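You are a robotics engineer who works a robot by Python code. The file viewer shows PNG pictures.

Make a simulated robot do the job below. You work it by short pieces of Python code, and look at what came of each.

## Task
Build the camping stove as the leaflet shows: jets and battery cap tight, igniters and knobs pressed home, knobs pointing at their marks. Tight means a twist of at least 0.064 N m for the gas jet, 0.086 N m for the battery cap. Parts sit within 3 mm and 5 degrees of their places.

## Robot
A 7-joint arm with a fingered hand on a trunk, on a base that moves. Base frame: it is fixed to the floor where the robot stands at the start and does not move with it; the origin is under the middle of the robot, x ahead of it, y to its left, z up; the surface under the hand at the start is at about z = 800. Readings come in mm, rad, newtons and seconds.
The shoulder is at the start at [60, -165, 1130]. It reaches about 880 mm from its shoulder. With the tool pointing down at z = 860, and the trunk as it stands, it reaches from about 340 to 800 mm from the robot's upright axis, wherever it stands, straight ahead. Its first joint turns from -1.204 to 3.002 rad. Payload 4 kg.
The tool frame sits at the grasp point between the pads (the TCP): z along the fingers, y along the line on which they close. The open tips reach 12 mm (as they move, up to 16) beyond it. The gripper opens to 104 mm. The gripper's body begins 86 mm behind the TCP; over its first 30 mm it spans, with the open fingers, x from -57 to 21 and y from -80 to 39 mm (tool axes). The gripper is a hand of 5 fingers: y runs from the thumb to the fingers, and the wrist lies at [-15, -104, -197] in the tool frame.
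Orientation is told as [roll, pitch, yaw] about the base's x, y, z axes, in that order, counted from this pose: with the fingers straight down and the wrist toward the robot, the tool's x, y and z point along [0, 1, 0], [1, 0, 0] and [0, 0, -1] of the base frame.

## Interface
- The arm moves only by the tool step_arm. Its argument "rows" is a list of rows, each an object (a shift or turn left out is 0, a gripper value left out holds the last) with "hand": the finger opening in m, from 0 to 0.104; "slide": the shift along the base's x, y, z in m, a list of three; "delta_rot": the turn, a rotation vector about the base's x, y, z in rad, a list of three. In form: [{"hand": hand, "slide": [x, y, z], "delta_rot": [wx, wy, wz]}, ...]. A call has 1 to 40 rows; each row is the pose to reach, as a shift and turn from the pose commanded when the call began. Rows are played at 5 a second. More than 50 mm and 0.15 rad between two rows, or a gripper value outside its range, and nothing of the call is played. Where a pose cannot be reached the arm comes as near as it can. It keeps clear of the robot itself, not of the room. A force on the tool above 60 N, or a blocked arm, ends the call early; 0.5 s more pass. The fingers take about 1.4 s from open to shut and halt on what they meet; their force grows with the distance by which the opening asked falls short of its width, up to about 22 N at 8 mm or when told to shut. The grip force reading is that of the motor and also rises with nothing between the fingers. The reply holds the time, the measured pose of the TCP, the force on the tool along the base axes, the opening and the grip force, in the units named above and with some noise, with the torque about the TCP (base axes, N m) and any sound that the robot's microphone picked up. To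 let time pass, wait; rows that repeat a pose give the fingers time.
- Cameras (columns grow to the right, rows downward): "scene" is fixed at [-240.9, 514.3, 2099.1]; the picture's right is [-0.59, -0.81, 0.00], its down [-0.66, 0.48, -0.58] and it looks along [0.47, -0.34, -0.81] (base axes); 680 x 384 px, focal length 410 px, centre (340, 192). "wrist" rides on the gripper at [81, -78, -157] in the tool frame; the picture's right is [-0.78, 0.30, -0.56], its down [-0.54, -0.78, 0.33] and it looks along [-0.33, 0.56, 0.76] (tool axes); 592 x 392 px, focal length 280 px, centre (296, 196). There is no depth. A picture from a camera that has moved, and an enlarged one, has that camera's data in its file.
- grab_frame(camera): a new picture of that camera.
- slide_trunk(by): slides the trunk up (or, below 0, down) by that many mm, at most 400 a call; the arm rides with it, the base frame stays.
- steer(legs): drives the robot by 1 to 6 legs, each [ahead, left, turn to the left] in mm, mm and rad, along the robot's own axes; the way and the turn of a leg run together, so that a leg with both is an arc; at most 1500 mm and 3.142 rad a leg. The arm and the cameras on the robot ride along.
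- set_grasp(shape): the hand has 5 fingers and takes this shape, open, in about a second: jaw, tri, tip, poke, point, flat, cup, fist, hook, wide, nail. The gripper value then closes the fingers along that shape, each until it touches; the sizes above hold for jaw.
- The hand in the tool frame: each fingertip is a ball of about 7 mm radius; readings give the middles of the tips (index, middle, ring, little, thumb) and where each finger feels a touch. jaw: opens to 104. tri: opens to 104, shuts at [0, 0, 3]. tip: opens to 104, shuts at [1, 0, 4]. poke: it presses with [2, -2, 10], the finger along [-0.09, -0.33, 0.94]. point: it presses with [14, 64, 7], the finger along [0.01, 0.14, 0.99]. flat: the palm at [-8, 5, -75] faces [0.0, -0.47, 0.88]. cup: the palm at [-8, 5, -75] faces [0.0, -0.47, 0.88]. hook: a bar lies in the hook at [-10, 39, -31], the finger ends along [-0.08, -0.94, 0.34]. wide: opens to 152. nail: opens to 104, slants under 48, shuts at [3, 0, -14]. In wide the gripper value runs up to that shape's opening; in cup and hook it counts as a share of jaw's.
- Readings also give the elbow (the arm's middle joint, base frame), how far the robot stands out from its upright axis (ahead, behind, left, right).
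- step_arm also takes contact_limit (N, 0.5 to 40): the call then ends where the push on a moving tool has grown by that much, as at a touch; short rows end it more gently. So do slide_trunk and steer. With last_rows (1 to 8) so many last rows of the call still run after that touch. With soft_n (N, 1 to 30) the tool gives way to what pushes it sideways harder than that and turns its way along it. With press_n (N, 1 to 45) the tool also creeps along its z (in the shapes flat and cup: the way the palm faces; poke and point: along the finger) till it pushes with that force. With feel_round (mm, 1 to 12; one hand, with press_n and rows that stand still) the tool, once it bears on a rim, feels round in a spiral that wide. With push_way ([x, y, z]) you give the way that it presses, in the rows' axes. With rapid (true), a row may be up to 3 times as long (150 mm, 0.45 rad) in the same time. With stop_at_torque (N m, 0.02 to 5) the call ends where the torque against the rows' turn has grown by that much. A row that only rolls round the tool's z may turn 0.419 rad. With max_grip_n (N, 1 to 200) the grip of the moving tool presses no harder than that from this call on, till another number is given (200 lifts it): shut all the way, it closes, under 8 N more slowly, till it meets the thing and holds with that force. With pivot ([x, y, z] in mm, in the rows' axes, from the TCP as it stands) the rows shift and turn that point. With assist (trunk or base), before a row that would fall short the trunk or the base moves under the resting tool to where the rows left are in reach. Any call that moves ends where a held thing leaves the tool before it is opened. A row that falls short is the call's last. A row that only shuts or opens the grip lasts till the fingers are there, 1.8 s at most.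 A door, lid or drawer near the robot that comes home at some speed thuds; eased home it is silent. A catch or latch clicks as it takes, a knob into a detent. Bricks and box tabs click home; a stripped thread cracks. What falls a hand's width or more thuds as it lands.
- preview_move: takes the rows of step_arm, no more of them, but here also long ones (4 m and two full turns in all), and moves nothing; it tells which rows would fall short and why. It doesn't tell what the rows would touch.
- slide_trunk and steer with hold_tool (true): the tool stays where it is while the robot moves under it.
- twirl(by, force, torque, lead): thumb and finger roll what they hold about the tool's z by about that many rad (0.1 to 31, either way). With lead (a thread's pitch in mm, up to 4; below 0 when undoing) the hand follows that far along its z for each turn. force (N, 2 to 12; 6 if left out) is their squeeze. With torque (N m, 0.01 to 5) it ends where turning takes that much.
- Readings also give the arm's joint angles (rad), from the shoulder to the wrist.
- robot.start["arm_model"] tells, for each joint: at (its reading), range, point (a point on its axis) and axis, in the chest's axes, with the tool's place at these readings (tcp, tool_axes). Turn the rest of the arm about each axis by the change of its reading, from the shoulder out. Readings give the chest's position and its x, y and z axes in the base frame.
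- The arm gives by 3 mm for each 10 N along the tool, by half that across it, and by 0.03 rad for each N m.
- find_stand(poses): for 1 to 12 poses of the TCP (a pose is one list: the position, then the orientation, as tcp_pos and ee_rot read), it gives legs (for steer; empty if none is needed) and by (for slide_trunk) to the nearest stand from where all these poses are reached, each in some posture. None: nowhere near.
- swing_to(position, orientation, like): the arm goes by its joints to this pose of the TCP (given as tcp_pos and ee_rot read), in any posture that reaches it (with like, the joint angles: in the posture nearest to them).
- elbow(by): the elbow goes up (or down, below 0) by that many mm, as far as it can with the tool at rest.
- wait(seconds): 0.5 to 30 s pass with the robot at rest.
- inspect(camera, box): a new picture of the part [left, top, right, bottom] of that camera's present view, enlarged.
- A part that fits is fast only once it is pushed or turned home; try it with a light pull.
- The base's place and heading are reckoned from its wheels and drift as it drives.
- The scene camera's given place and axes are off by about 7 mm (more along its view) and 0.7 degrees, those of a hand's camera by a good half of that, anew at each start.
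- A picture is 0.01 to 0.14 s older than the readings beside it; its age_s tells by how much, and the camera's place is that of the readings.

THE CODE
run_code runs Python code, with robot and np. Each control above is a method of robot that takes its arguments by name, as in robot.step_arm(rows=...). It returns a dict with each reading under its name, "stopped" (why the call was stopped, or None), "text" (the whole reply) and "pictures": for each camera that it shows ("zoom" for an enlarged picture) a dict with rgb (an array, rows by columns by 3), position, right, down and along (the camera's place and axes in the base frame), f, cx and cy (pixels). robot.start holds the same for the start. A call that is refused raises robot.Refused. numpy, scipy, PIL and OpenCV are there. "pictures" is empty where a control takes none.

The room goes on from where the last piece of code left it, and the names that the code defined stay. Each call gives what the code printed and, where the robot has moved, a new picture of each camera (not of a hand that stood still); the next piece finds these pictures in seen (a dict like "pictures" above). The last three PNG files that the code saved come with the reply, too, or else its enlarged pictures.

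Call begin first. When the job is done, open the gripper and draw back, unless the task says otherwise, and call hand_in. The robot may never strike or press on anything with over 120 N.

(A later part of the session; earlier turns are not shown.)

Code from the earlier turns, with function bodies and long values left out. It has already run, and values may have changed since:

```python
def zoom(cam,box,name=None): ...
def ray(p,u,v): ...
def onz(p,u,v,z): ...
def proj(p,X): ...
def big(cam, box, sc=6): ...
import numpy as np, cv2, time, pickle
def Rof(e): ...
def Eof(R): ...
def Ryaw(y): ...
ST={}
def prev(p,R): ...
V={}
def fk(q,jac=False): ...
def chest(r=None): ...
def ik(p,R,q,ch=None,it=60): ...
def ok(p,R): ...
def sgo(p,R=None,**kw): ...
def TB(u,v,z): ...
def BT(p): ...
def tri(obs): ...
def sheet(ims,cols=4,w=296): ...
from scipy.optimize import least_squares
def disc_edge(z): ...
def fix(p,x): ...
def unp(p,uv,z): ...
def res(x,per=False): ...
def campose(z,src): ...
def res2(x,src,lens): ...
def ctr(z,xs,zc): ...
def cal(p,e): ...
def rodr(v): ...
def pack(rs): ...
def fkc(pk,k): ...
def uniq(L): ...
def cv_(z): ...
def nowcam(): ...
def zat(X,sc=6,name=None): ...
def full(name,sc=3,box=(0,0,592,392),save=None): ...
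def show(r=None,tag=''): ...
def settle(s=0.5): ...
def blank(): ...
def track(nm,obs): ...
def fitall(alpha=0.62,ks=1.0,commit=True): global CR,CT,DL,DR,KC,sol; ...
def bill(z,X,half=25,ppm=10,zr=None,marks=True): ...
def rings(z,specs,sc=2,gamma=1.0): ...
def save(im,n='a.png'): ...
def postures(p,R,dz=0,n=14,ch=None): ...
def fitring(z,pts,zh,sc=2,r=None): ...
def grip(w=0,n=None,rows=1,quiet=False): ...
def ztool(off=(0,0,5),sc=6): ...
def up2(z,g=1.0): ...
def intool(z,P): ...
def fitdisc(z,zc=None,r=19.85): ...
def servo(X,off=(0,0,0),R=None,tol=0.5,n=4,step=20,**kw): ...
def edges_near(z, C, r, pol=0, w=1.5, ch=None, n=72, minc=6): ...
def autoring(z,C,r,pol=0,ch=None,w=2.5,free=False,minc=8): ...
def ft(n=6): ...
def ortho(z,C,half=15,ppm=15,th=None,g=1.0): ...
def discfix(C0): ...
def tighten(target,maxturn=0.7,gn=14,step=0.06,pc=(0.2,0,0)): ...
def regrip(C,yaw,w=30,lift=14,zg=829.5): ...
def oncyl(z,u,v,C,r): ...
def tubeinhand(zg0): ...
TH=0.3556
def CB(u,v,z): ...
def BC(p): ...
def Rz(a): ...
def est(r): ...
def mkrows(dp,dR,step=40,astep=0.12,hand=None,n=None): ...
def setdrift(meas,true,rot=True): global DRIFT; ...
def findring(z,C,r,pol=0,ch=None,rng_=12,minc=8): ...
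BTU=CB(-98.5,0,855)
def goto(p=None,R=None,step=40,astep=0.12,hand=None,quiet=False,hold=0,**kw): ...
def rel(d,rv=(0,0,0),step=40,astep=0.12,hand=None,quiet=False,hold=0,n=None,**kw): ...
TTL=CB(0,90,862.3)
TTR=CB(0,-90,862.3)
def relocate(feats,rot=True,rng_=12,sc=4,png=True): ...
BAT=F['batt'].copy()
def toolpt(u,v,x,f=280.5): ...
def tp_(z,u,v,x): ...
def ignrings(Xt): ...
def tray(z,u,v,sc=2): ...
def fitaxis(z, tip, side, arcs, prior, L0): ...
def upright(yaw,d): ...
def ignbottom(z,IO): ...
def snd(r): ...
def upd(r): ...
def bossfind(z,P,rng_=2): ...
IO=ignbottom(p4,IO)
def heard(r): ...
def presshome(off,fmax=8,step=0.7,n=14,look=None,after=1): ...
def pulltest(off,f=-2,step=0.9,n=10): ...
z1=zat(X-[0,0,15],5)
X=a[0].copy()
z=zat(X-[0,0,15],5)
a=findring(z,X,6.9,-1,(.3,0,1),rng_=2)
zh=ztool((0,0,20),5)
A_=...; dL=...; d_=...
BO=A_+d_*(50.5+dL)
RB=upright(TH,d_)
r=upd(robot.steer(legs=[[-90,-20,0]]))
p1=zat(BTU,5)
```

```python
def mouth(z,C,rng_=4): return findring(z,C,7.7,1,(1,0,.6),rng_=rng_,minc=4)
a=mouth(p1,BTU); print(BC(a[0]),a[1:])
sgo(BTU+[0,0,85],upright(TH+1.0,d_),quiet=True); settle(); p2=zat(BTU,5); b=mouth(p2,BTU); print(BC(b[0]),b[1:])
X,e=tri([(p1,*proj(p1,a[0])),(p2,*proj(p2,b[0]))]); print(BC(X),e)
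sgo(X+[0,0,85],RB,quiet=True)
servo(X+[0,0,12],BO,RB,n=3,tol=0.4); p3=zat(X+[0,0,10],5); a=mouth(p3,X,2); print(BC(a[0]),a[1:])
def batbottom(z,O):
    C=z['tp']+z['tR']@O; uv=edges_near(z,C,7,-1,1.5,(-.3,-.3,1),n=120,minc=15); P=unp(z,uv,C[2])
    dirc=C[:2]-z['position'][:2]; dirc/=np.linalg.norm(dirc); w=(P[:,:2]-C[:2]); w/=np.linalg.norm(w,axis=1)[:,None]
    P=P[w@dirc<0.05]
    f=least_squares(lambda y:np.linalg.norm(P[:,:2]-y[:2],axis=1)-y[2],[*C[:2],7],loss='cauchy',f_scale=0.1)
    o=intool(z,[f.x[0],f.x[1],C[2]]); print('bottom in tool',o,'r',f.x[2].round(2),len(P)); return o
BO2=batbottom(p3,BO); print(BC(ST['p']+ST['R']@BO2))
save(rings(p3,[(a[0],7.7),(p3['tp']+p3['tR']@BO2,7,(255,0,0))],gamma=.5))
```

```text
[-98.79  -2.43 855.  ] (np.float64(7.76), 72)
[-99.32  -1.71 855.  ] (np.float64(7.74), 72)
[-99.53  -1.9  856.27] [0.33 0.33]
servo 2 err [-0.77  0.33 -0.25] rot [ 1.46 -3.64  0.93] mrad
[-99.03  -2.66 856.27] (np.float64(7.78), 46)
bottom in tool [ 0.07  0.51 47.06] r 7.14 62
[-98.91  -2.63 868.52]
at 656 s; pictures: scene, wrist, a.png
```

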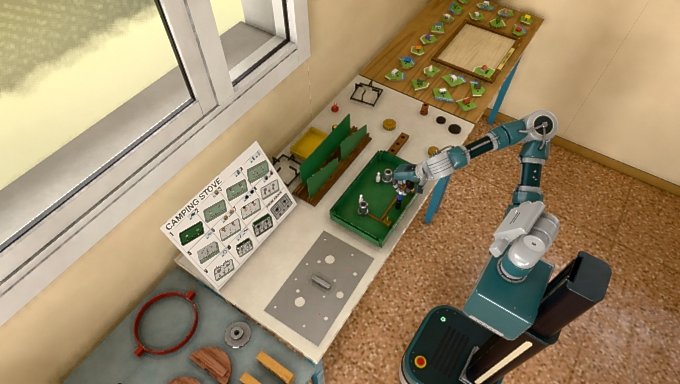

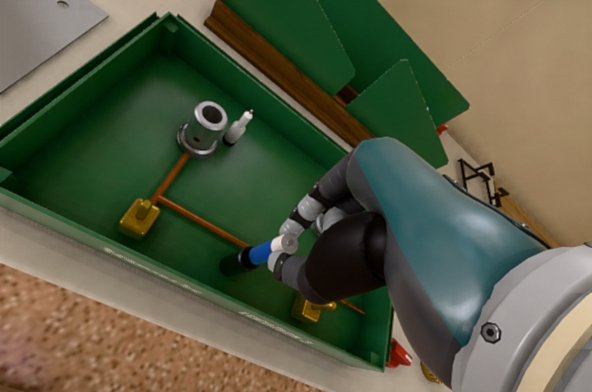

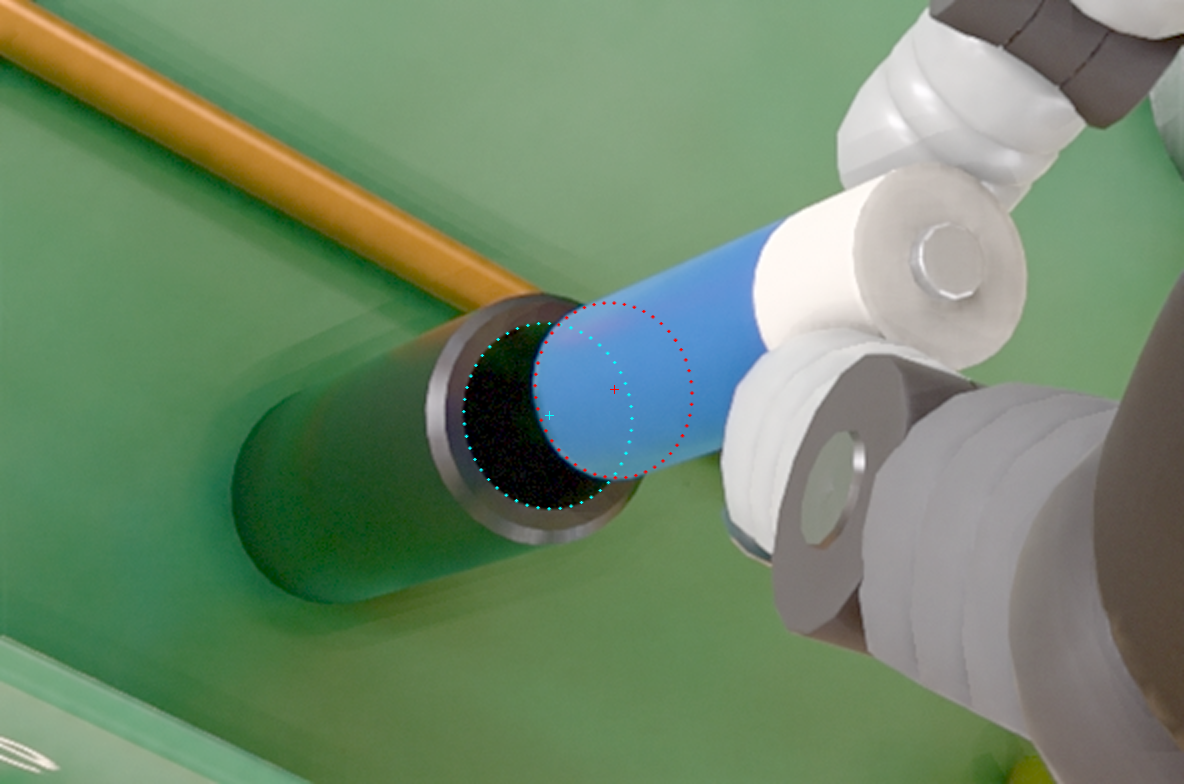

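```python
BO=BO2
rel((0,0,-9),step=3,quiet=True); settle(); p3=zat(X+[0,0,10],5); a=mouth(p3,X,1.5); print(BC(a[0]),a[1:],BC(ST['p']+ST['R']@BO))
save(rings(p3,[(a[0],7.7),(p3['tp']+p3['tR']@BO,7,(255,0,0))],gamma=.5),'b.png')
r=rel((0,0,-12),step=0.6,contact_limit=1.5); settle(); print(BC(ST['p']+ST['R']@BO))
p3=zat(X+[0,0,10],5); save(rings(p3,[(p3['tp']+p3['tR']@BO,7,(255,0,0))],gamma=.5))
```

```text
[-99.36  -2.19 856.27] (np.float64(9.45), 39) [-99.33  -2.7  859.23]
 t 661.7 p [ 318.9 -170.3  894.8] e [-0.    0.01  0.36] raw [318.2, -162.5, 894.2] F [-0.6, 0.3, -0.5] T [0.02, -0.01, -0.04] w 9.3 g 10.2 stop: None
    | touch: [[0.1, 6.7, 4.3], -, -, -, [0.9, -7.1, 3.2]]
[-99.05  -2.82 846.87]
at 662 s; pictures: scene, wrist, b.png, a.png
```

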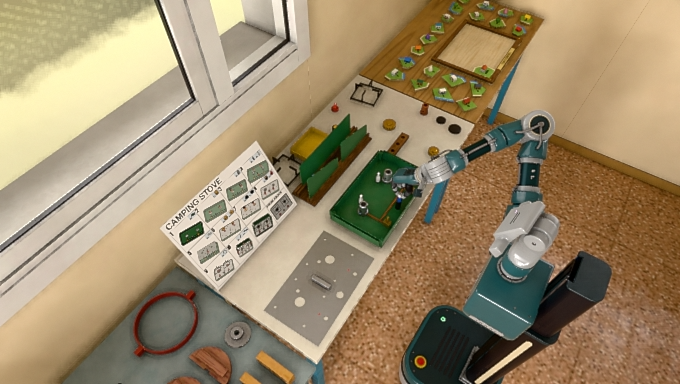

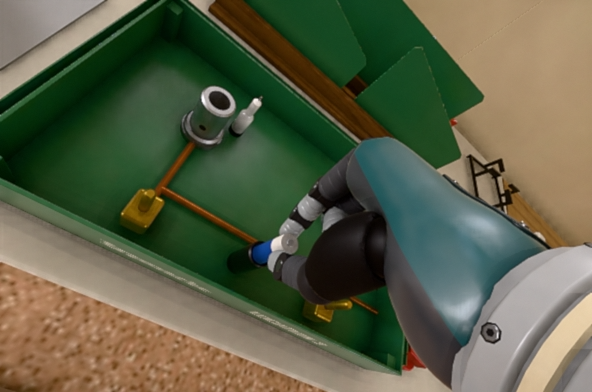

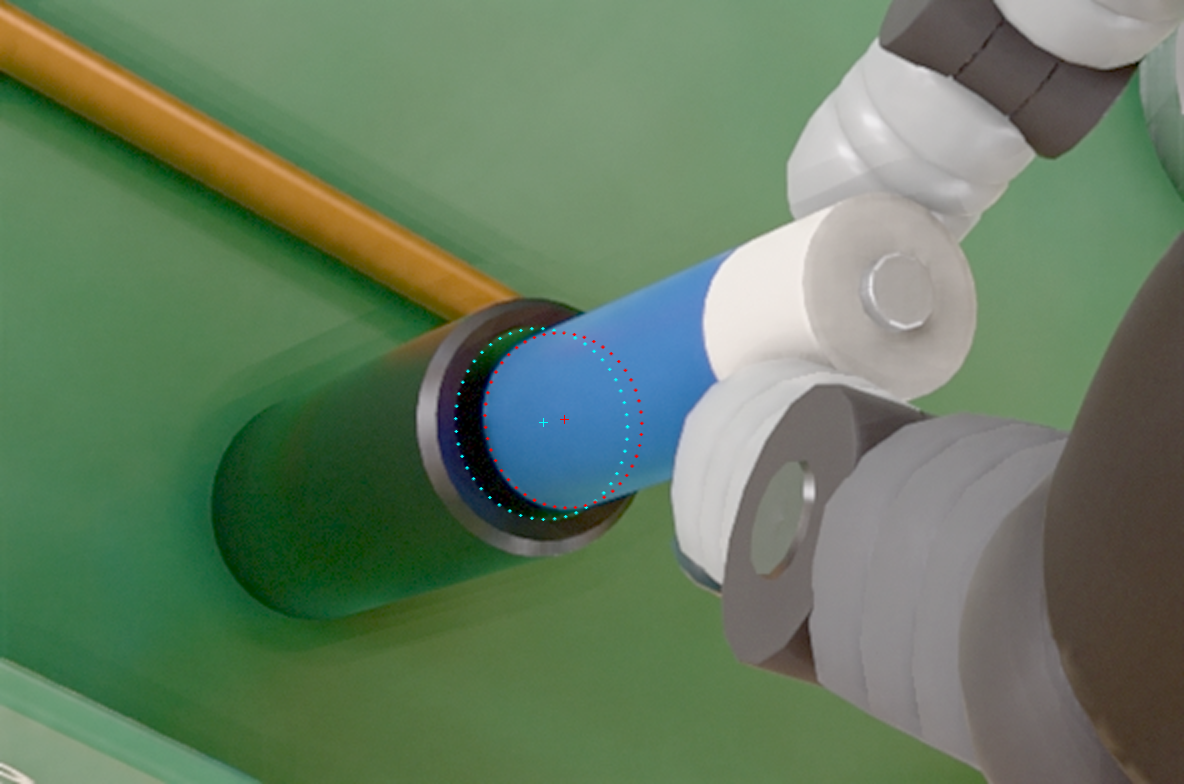

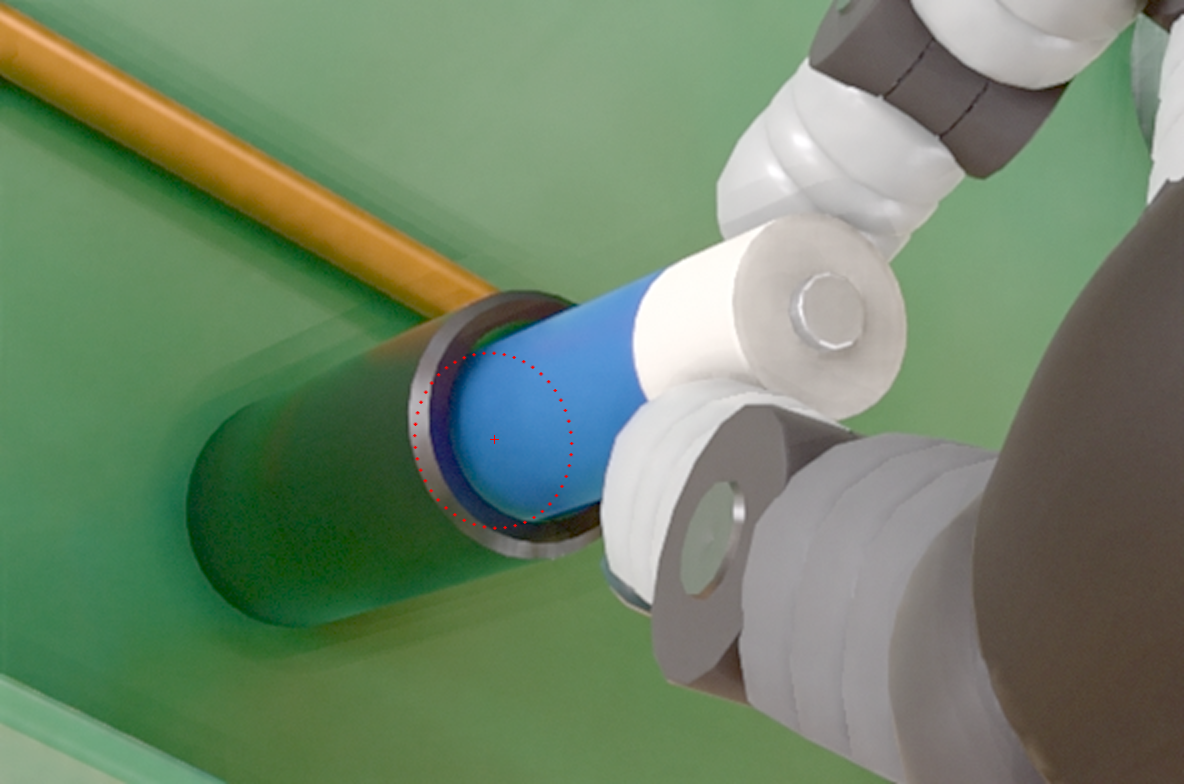

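```python
r=rel((0,0,-36),step=1.0,contact_limit=2.5); settle(); show(); print(BC(ST['p']+ST['R']@BO))
p3=zat(X+[0,0,5],5); save(up2(p3,.5),'b.png')
if ST['p'][2]<872:
    grip(32,quiet=True); settle(); show(); rel((0,0,30),step=10,quiet=True); settle()
    p3=zat(X+[0,0,0],5); save(up2(p3,.5))
```

```text
t 669.3 p [ 319.7 -170.1  865.9] e [0.   0.01 0.35] raw [320.0, -162.0, 865.4] F [0.3, 0.0, 0.6] T [0.01, 0.03, 0.0] w 9.3 g 10.2 stop: stopped in row 33: the force on the tool changed by as much as was asked; the commanded pose now lies on the row's line, as far along as the tool got
    | touch: [[-0.7, 6.6, 4.4], -, -, -, [1.3, -7.8, 2.7]]
    | stopped in row 33: the force on the tool changed by as much as was asked; the commanded pose now lies on the row's line, as far along as the tool got
 t 669.8 p [ 319.7 -170.1  866. ] e [0.   0.01 0.35] raw [319.9, -161.9, 865.5] F [0.06, -0.21, 0.86] T [0.0, -0.03, 0.01] w 9.3 g 9.9 stop: None
    | touch: [[0.5, 7.3, 3.5], -, -, -, [0.9, -8.7, 2.8]]
[-98.12  -2.82 818.9 ]
 t 672.6 p [ 319.3 -170.7  864.7] e [0.   0.01 0.35] raw [318.8, -162.2, 863.9] F [-0.12, -0.12, 0.1] T [0.02, -0.02, -0.02] w 32.7 g 0.1 stop: None
at 674 s; pictures: scene, wrist, b.png, a.png
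```

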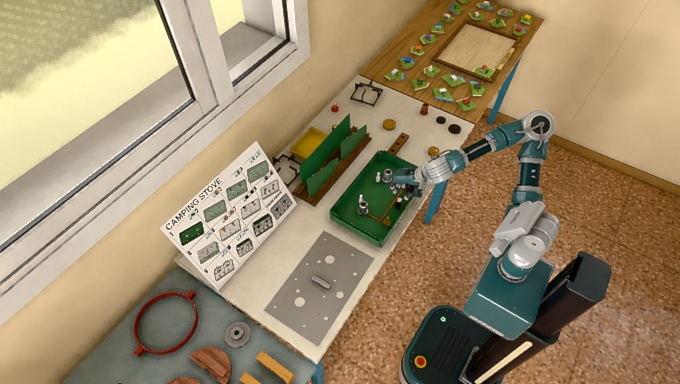

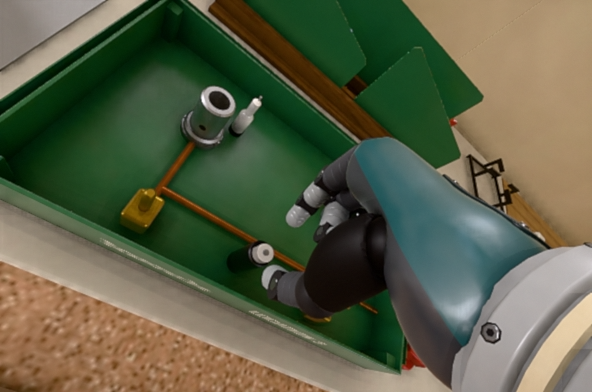

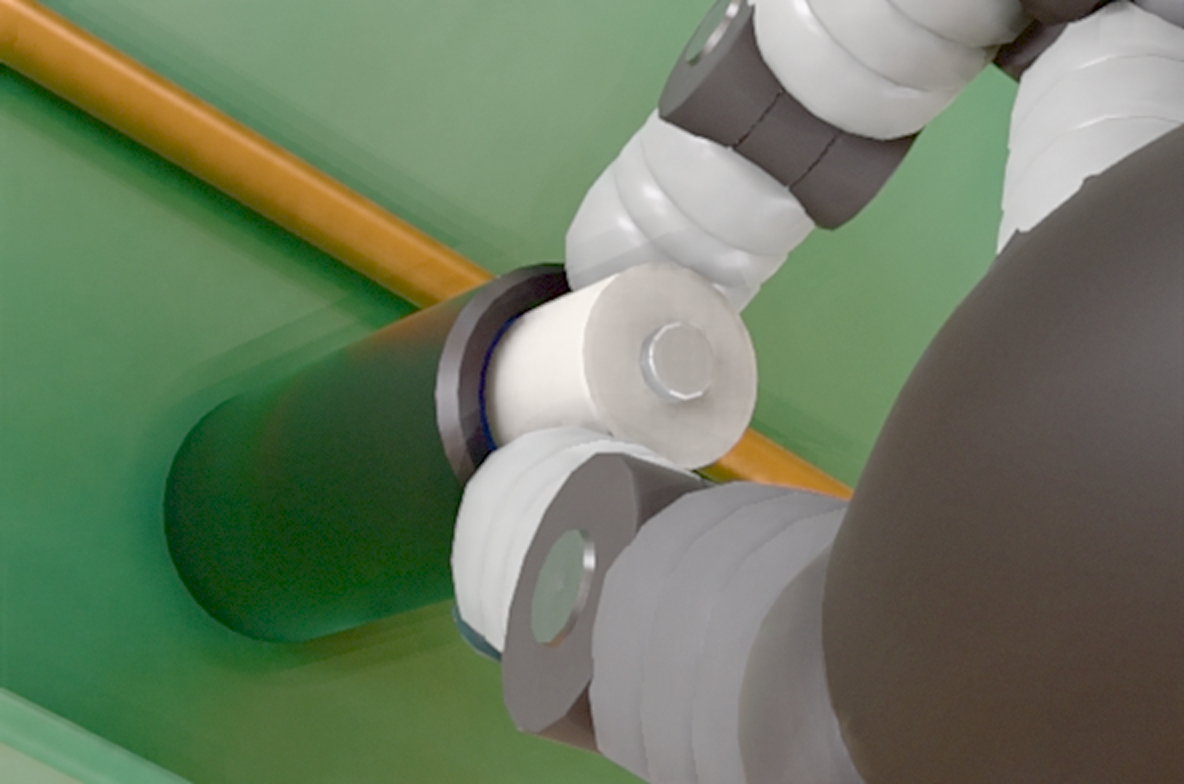

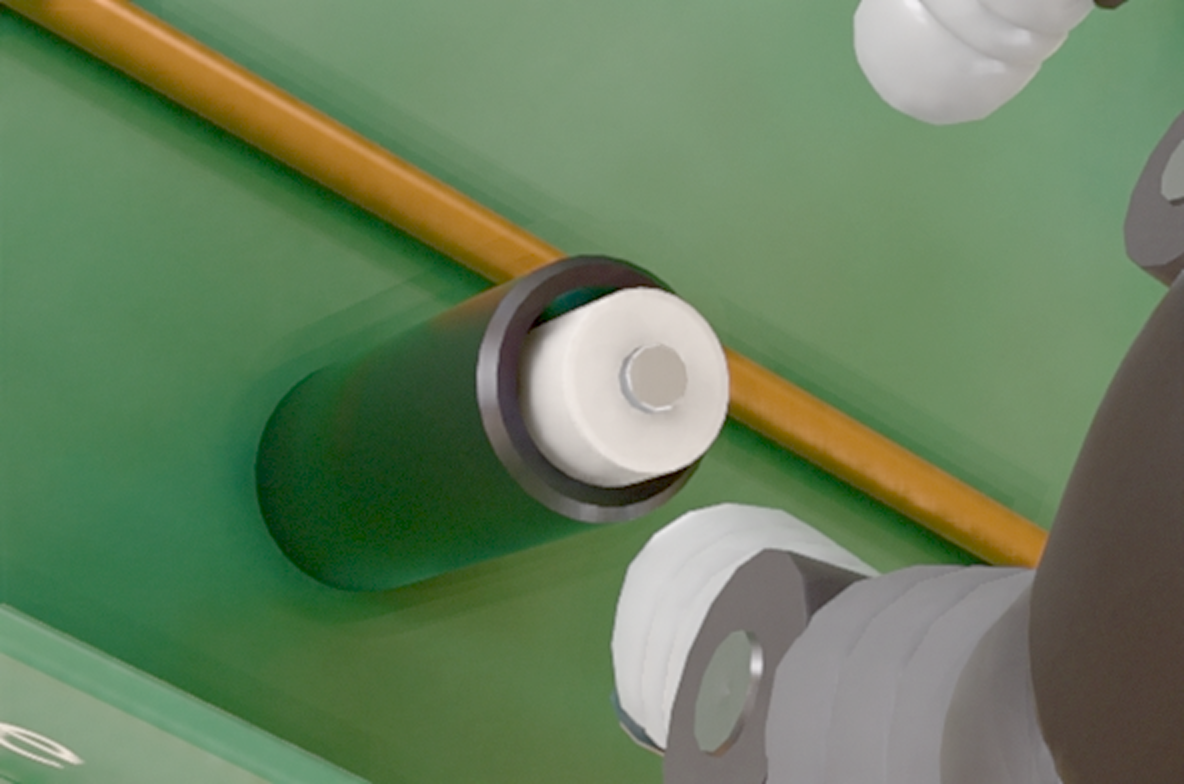

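```python
sgo(CB(-60,-20,960),Ryaw(TH),quiet=True); settle()
relocate([(TTL,9.7,1,None),(TTR,9.7,1,None)],rng_=6)
full('d1',3,(0,0,400,392),save='a.png')
sgo(CB(-60,-60,960),Ryaw(TH+1.571),quiet=True); settle(); print(ST['r']['joint angles'])
full('d2',3,(0,0,400,392),save='b.png')
```

```text
(array([379.32, -50.64, 862.3 ]), np.float64(9.69), 72)
(array([ 442.41, -219.27,  862.3 ]), np.float64(9.64), 50)
drift [ 3.17 -6.01 -3.79] res [-0.01  0.02  0.01 -0.02]
[-0.906, 2.164, 1.093, 1.464, 2.501, -1.429, -1.161]
at 679 s; pictures: scene, wrist, c.png, a.png, b.png
```

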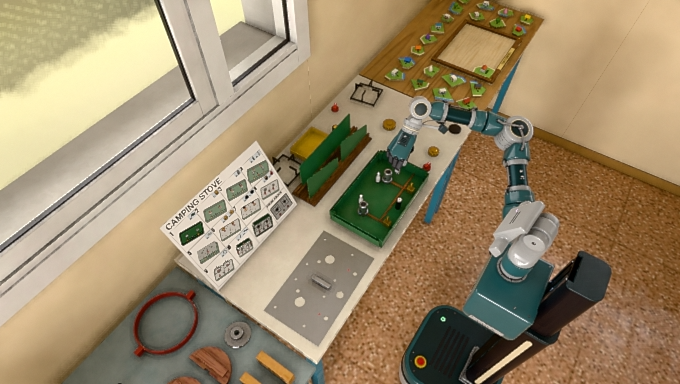

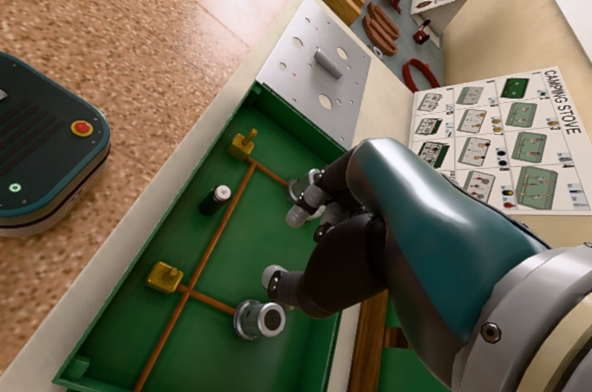

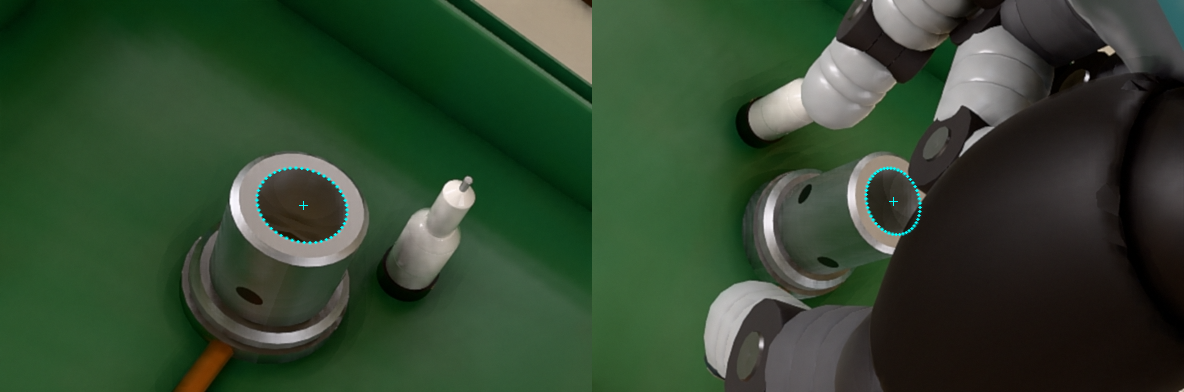

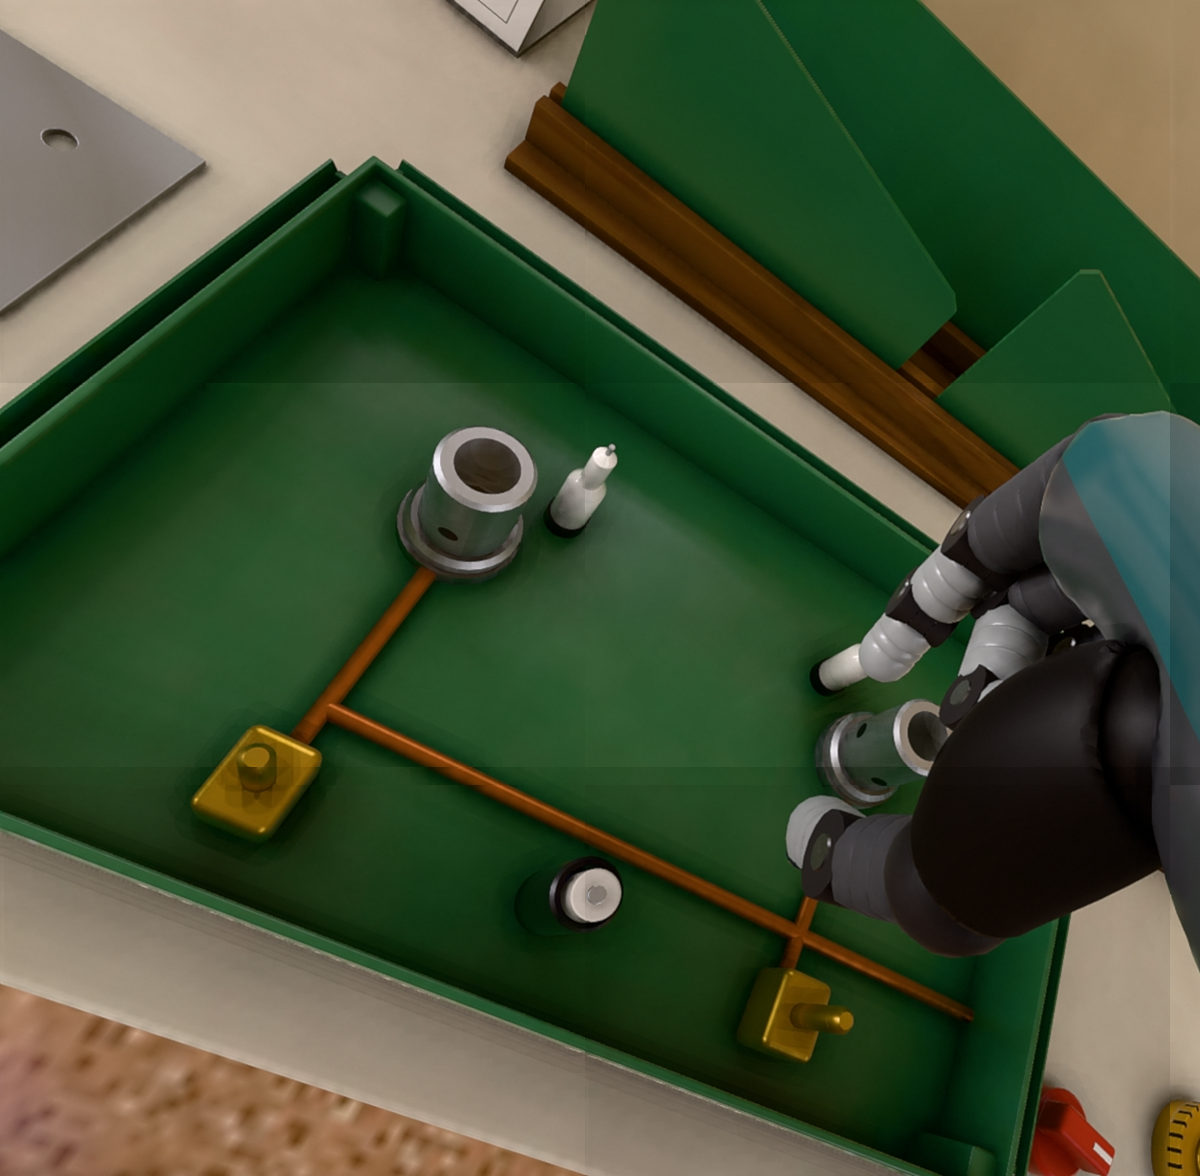

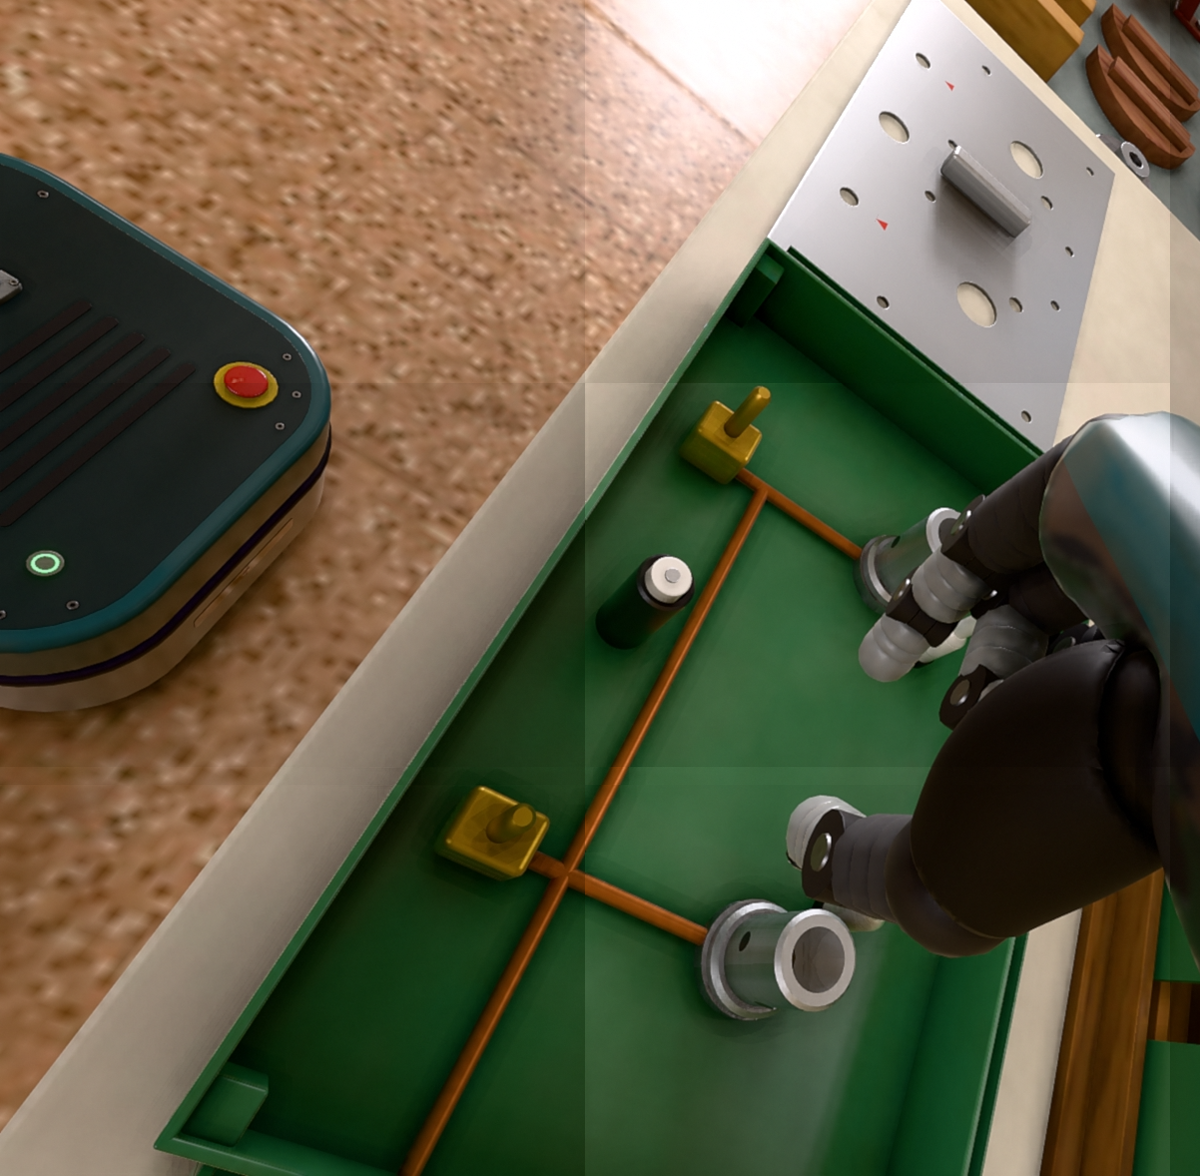

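```python
d1,d2=V['d1'],V['d2']
for nm,obs in dict(stemL=[(d1,255,757),(d2,762,392)],stemR=[(d1,844,1023),(d2,524,816)],batt=[(d1,597,894),(d2,673,576)],ignL=[(d1,612,447),(d2,1000,590)]).items():
    X,e=tri(obs); print(nm,BC(X),e)
for h in (848,850,852): print(h,'BL',BC(onz(d1,374,156,h)),'FL',BC(onz(d2,768,239,h)),'FR',BC(onz(d2,153,1146,h)))
for nm,uv in dict(burnR=(977,304),burnL=(1027,159),bat=(893,127),stR=(849,197),stL=(923,61),cornerBL=(1114,175)).items(): print(nm,BC(onz(d2,*uv,802)))
sgo(CB(-60,-20,980),Ryaw(TH+1.2),quiet=True)
r=upd(robot.steer(legs=[[70,330,0]])); show(); print(BC(ST['p']),r['joint angles'],BT(r['chest position']))
settle(); full('p1',3,(0,0,400,392),save='a.png')
```

```text
stemL [-103.17   90.17  865.18] [0.29 0.29]
stemR [-103.1   -89.13  865.13] [0.56 0.56]
batt [-98.98  -0.5  864.63] [0.16 0.16]
ignL [ 16.35  62.9  883.73] [0.66 0.66]
848 BL [ 87.94 181.14 848.  ] FL [-133.1   184.59  848.  ] FR [-134.51 -179.24  848.  ]
850 BL [ 86.26 180.25 850.  ] FL [-133.12  182.19  850.  ] FR [-134.52 -178.95  850.  ]
852 BL [ 84.58 179.36 852.  ] FL [-133.14  179.78  852.  ] FR [-134.52 -178.67  852.  ]
burnR [ -5.47 318.94 802.  ]
burnL [-10.   500.81 802.  ]
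bat [-106.75  406.52  802.  ]
stR [-107.78  316.31  802.  ]
stL [-112.43  498.11  802.  ]
cornerBL [ 69.24 585.51 802.  ]
 t 682.6 p [319.2 162.  979.9] e [ 0.   -0.    1.56] raw [316.3, 166.8, 980.0] F [0.7, 0.0, -0.4] T [-0.03, -0.03, 0.02] w 32.7 g 0.1 stop: None
[ 16.98 308.57 979.87] [-0.784, 2.143, 1.059, 1.653, 2.381, -1.189, -0.684] [-150.87  229.7   990.8 ]
at 683 s; pictures: scene, wrist, a.png
```

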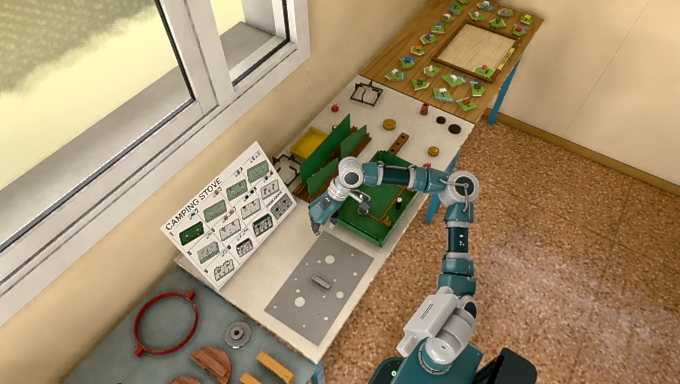

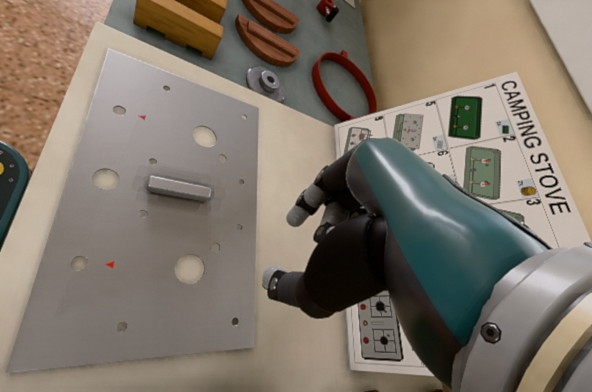

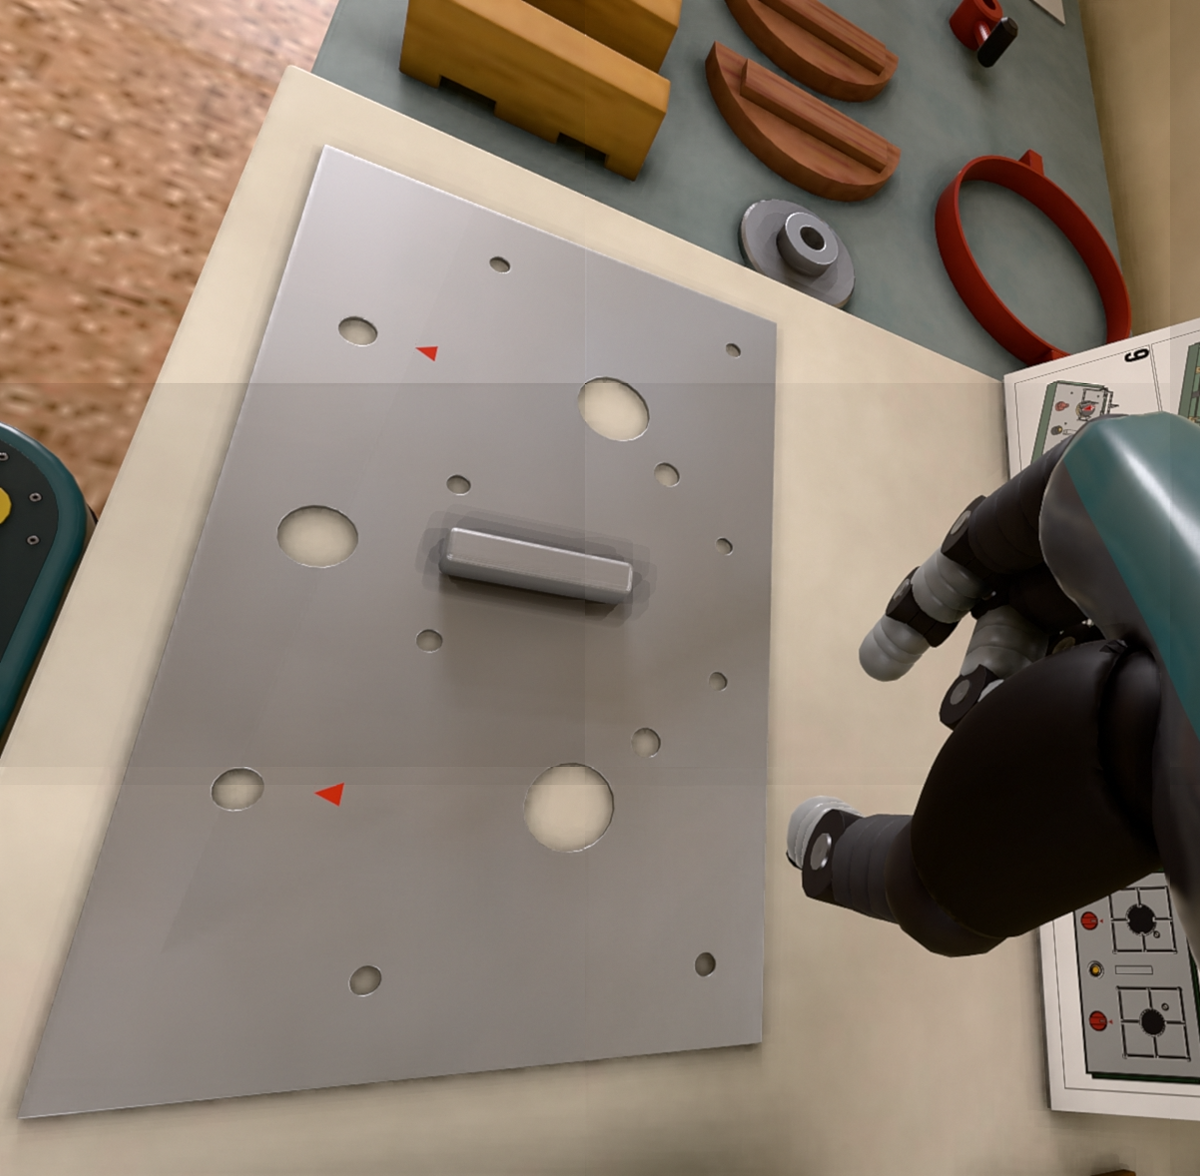

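```python
sgo(CB(-10,330,975),Ryaw(TH+0.1),quiet=True); settle(); full('p2',3,(0,0,400,392),save='a.png')
p1=V['p1']
PH=dict(burnR=(569,807),burnL=(613,408),bat=(317,536),stR=(237,789),stL=(357,331),igR=(646,742),igL=(666,474),
 gR_fo=(365,980),gR_bo=(705,964),gR_fi=(429,640),gR_bi=(718,681),gL_fo=(499,264),gL_bo=(733,350),gL_fi=(458,484),gL_bi=(724,546),
 cFR=(18,1117),cBR=(762,1043),cBL=(777,323),cFL=(324,145))
for nm,uv in PH.items(): print(nm,BC(onz(p1,*uv,802)))
```

```text
burnR [ -3.31 316.17 802.  ]
burnL [ -8.07 496.82 802.  ]
bat [-103.64  403.87  802.  ]
stR [-105.12  313.69  802.  ]
stL [-110.05  494.12  802.  ]
igR [ 23.52 344.34 802.  ]
igL [ 19.82 470.49 802.  ]
gR_fo [-58.48 257.98 802.  ]
gR_bo [ 55.64 261.07 802.  ]
gR_fi [-61.47 372.22 802.  ]
gR_bi [ 52.73 375.12 802.  ]
gL_fo [-66.53 552.94 802.  ]
gL_bo [ 48.01 555.49 802.  ]
gL_fi [-63.34 438.43 802.  ]
gL_bi [ 50.94 441.23 802.  ]
cFR [-130.28  227.42  802.  ]
cBR [ 81.47 232.58 802.  ]
cBL [ 72.38 585.1  802.  ]
cFL [-139.93  579.36  802.  ]
at 686 s; pictures: scene, wrist, a.png
```

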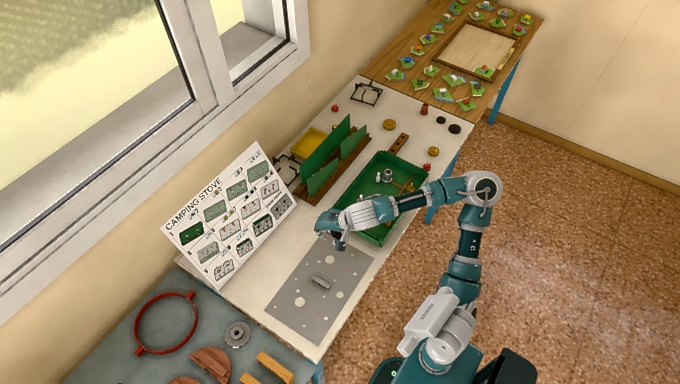

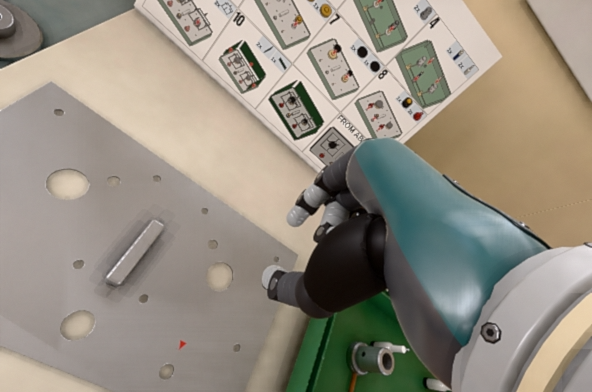

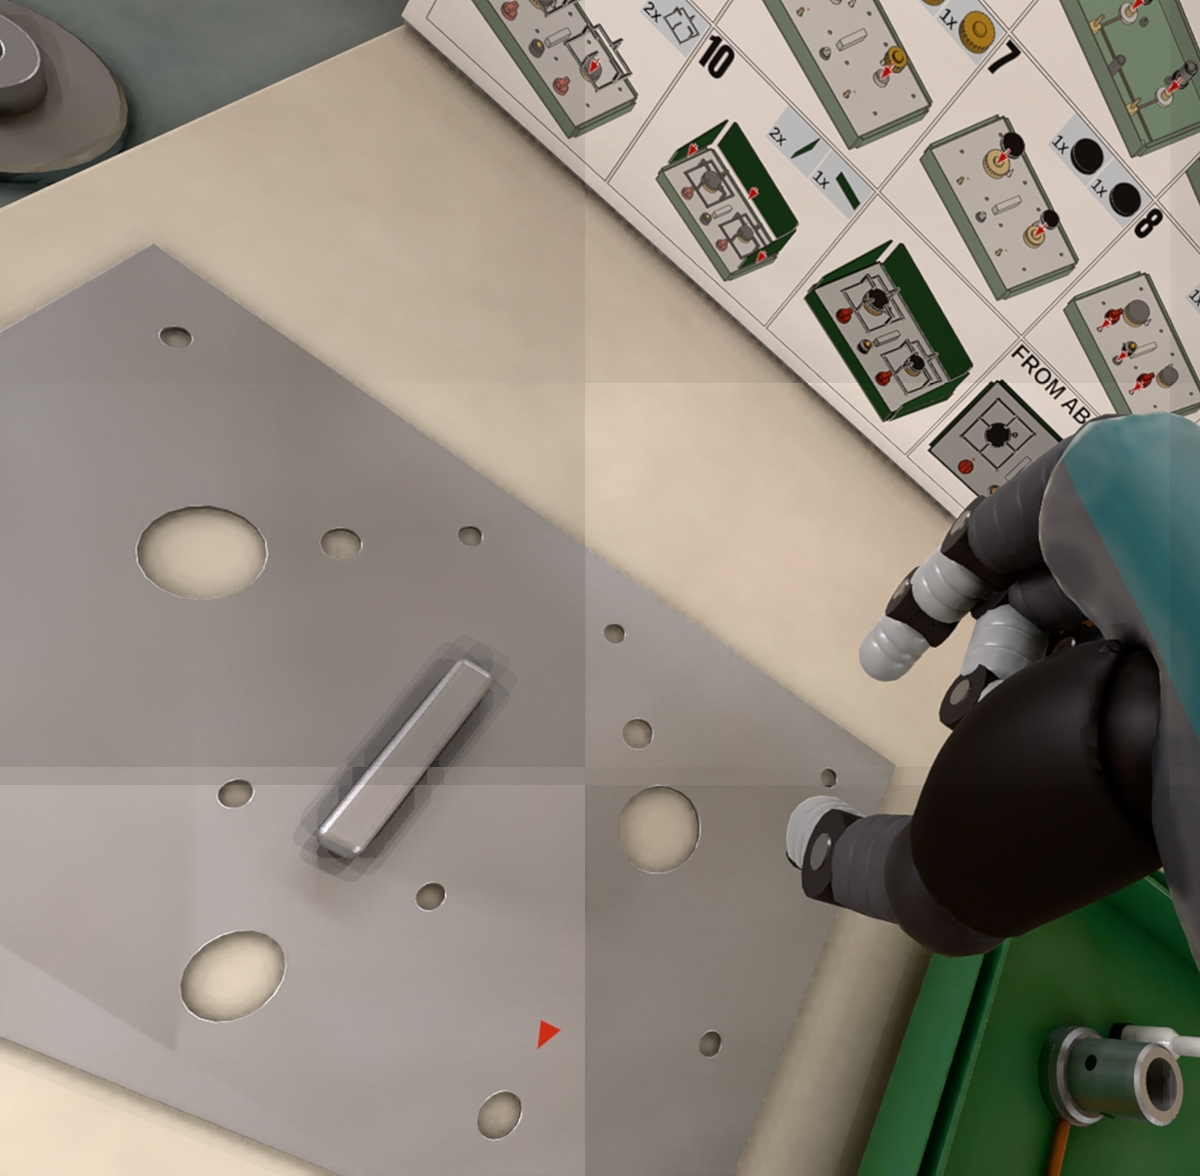

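```python
p2=V['p2']
PH2=dict(burnR=(659,829),burnL=(202,552),bat=(233,976),stR=(499,1115),igR=(638,733),igL=(341,543),gR_fo=(710,1043),gR_bo=(828,777),gR_fi=(430,896),gR_bi=(614,633),gL_bo=(176,337),gL_fi=(235,793),gL_bi=(470,536),cBL=(153,243),cBR=(895,765))
for nm in PH2:
    X,e=tri([(p1,*PH[nm]),(p2,*PH2[nm])]); print(nm,BC(X),e)
ZP=803.0
Pp={nm:BC(onz(p1,*uv,ZP)) for nm,uv in PH.items()}
o=(Pp['burnL']+Pp['burnR'])/2; w=np.mean([Pp['burnL']-Pp['burnR'],(Pp['cBL']-Pp['cBR']),(Pp['cFL']-Pp['cFR'])],0); ang=np.arctan2(-w[0],w[1]); print(o,ang)
Q=Rz(-ang)
for nm,p in Pp.items(): print(nm,(Q@(p-o))[:2])
for nm,r0 in [('burnR',16.3),('burnL',16.3),('bat',13),('stR',7.5),('igR',5.5),('gR_fi',4.5)]:
    print(nm,findring(p1,onz(p1,*PH[nm],ZP),r0,0,rng_=1)[1:],findring(p2,onz(p2,*PH2[nm],ZP),r0,0,rng_=1)[1:])
for nm,a_,b_ in [('hFL',(452,531),(321,831)),('hFR',(448,557),(357,853)),('hBL',(632,563),(466,659)),('hBR',(631,588),(492,675))]:
    X,e=tri([(p1,*a_),(p2,*b_)]); print(nm,Q@(BC(X)-o),e)
```

```text
burnR [ -3.15 316.22 801.85] [0.12 0.12]
burnL [ -8.28 496.05 803.11] [0.04 0.04]
bat [-103.49  403.46  802.98] [0.09 0.09]
stR [-104.91  313.62  802.58] [0.17 0.17]
igR [ 23.28 344.07 803.21] [0.14 0.14]
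igL [ 19.59 469.64 803.51] [0.23 0.23]
gR_fo [-58.26 258.02 802.56] [0.26 0.26]
gR_bo [ 56.06 261.11 801.68] [0.27 0.27]
gR_fi [-61.45 371.81 803.29] [0.11 0.11]
gR_bi [ 52.52 374.91 802.67] [0.06 0.06]
gL_bo [ 47.28 553.91 803.79] [0.03 0.03]
gL_fi [-63.3  437.48 803.86] [0.15 0.15]
gL_bi [ 50.4  440.51 803.35] [0. 0.]
cBL [ 71.53 583.67 803.37] [0.19 0.19]
cBR [ 81.45 232.56 801.9 ] [0.06 0.06]
[ -5.92 406.07 803.  ] 0.02654085592822824
burnR [ -0.02 -90.09]
burnL [ 0.02 90.09]
bat [-97.69  -0.03]
stR [-101.55  -89.87]
stL [-101.69   90.09]
igR [ 27.47 -62.72]
igL [27.12 63.11]
gR_fo [ -56.54 -146.62]
gR_bo [  57.28 -146.56]
gR_fi [-56.51 -32.69]
gR_bi [ 57.4  -32.82]
gL_fo [-56.76 147.57]
gL_bo [ 57.47 147.07]
gL_fi [-56.61  33.36]
gL_bi [57.36 33.12]
cFR [-128.91 -175.19]
cBR [  82.27 -175.65]
cBL [ 82.54 175.94]
cFL [-129.22  175.84]
burnR (np.float64(16.26), 34) (np.float64(16.33), 45)
burnL (np.float64(16.48), 51) (np.float64(16.4), 53)
bat (np.float64(12.11), 57) (np.float64(11.98), 60)
stR (np.float64(6.86), 37) (np.float64(6.7), 42)
igR (np.float64(5.95), 40) (np.float64(5.98), 70)
gR_fi (np.float64(4.2), 69) (np.float64(4.19), 72)
hFL [-56.42   6.07  14.21] [0.32 0.32]
hFR [-56.94  -6.1   17.5 ] [0.21 0.21]
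hBL [ 9.17  4.85 21.33] [0.11 0.11]
hBR [10.22 -5.12 18.91] [0.04 0.04]
at 686 s; pictures: none, as the robot has not moved
```

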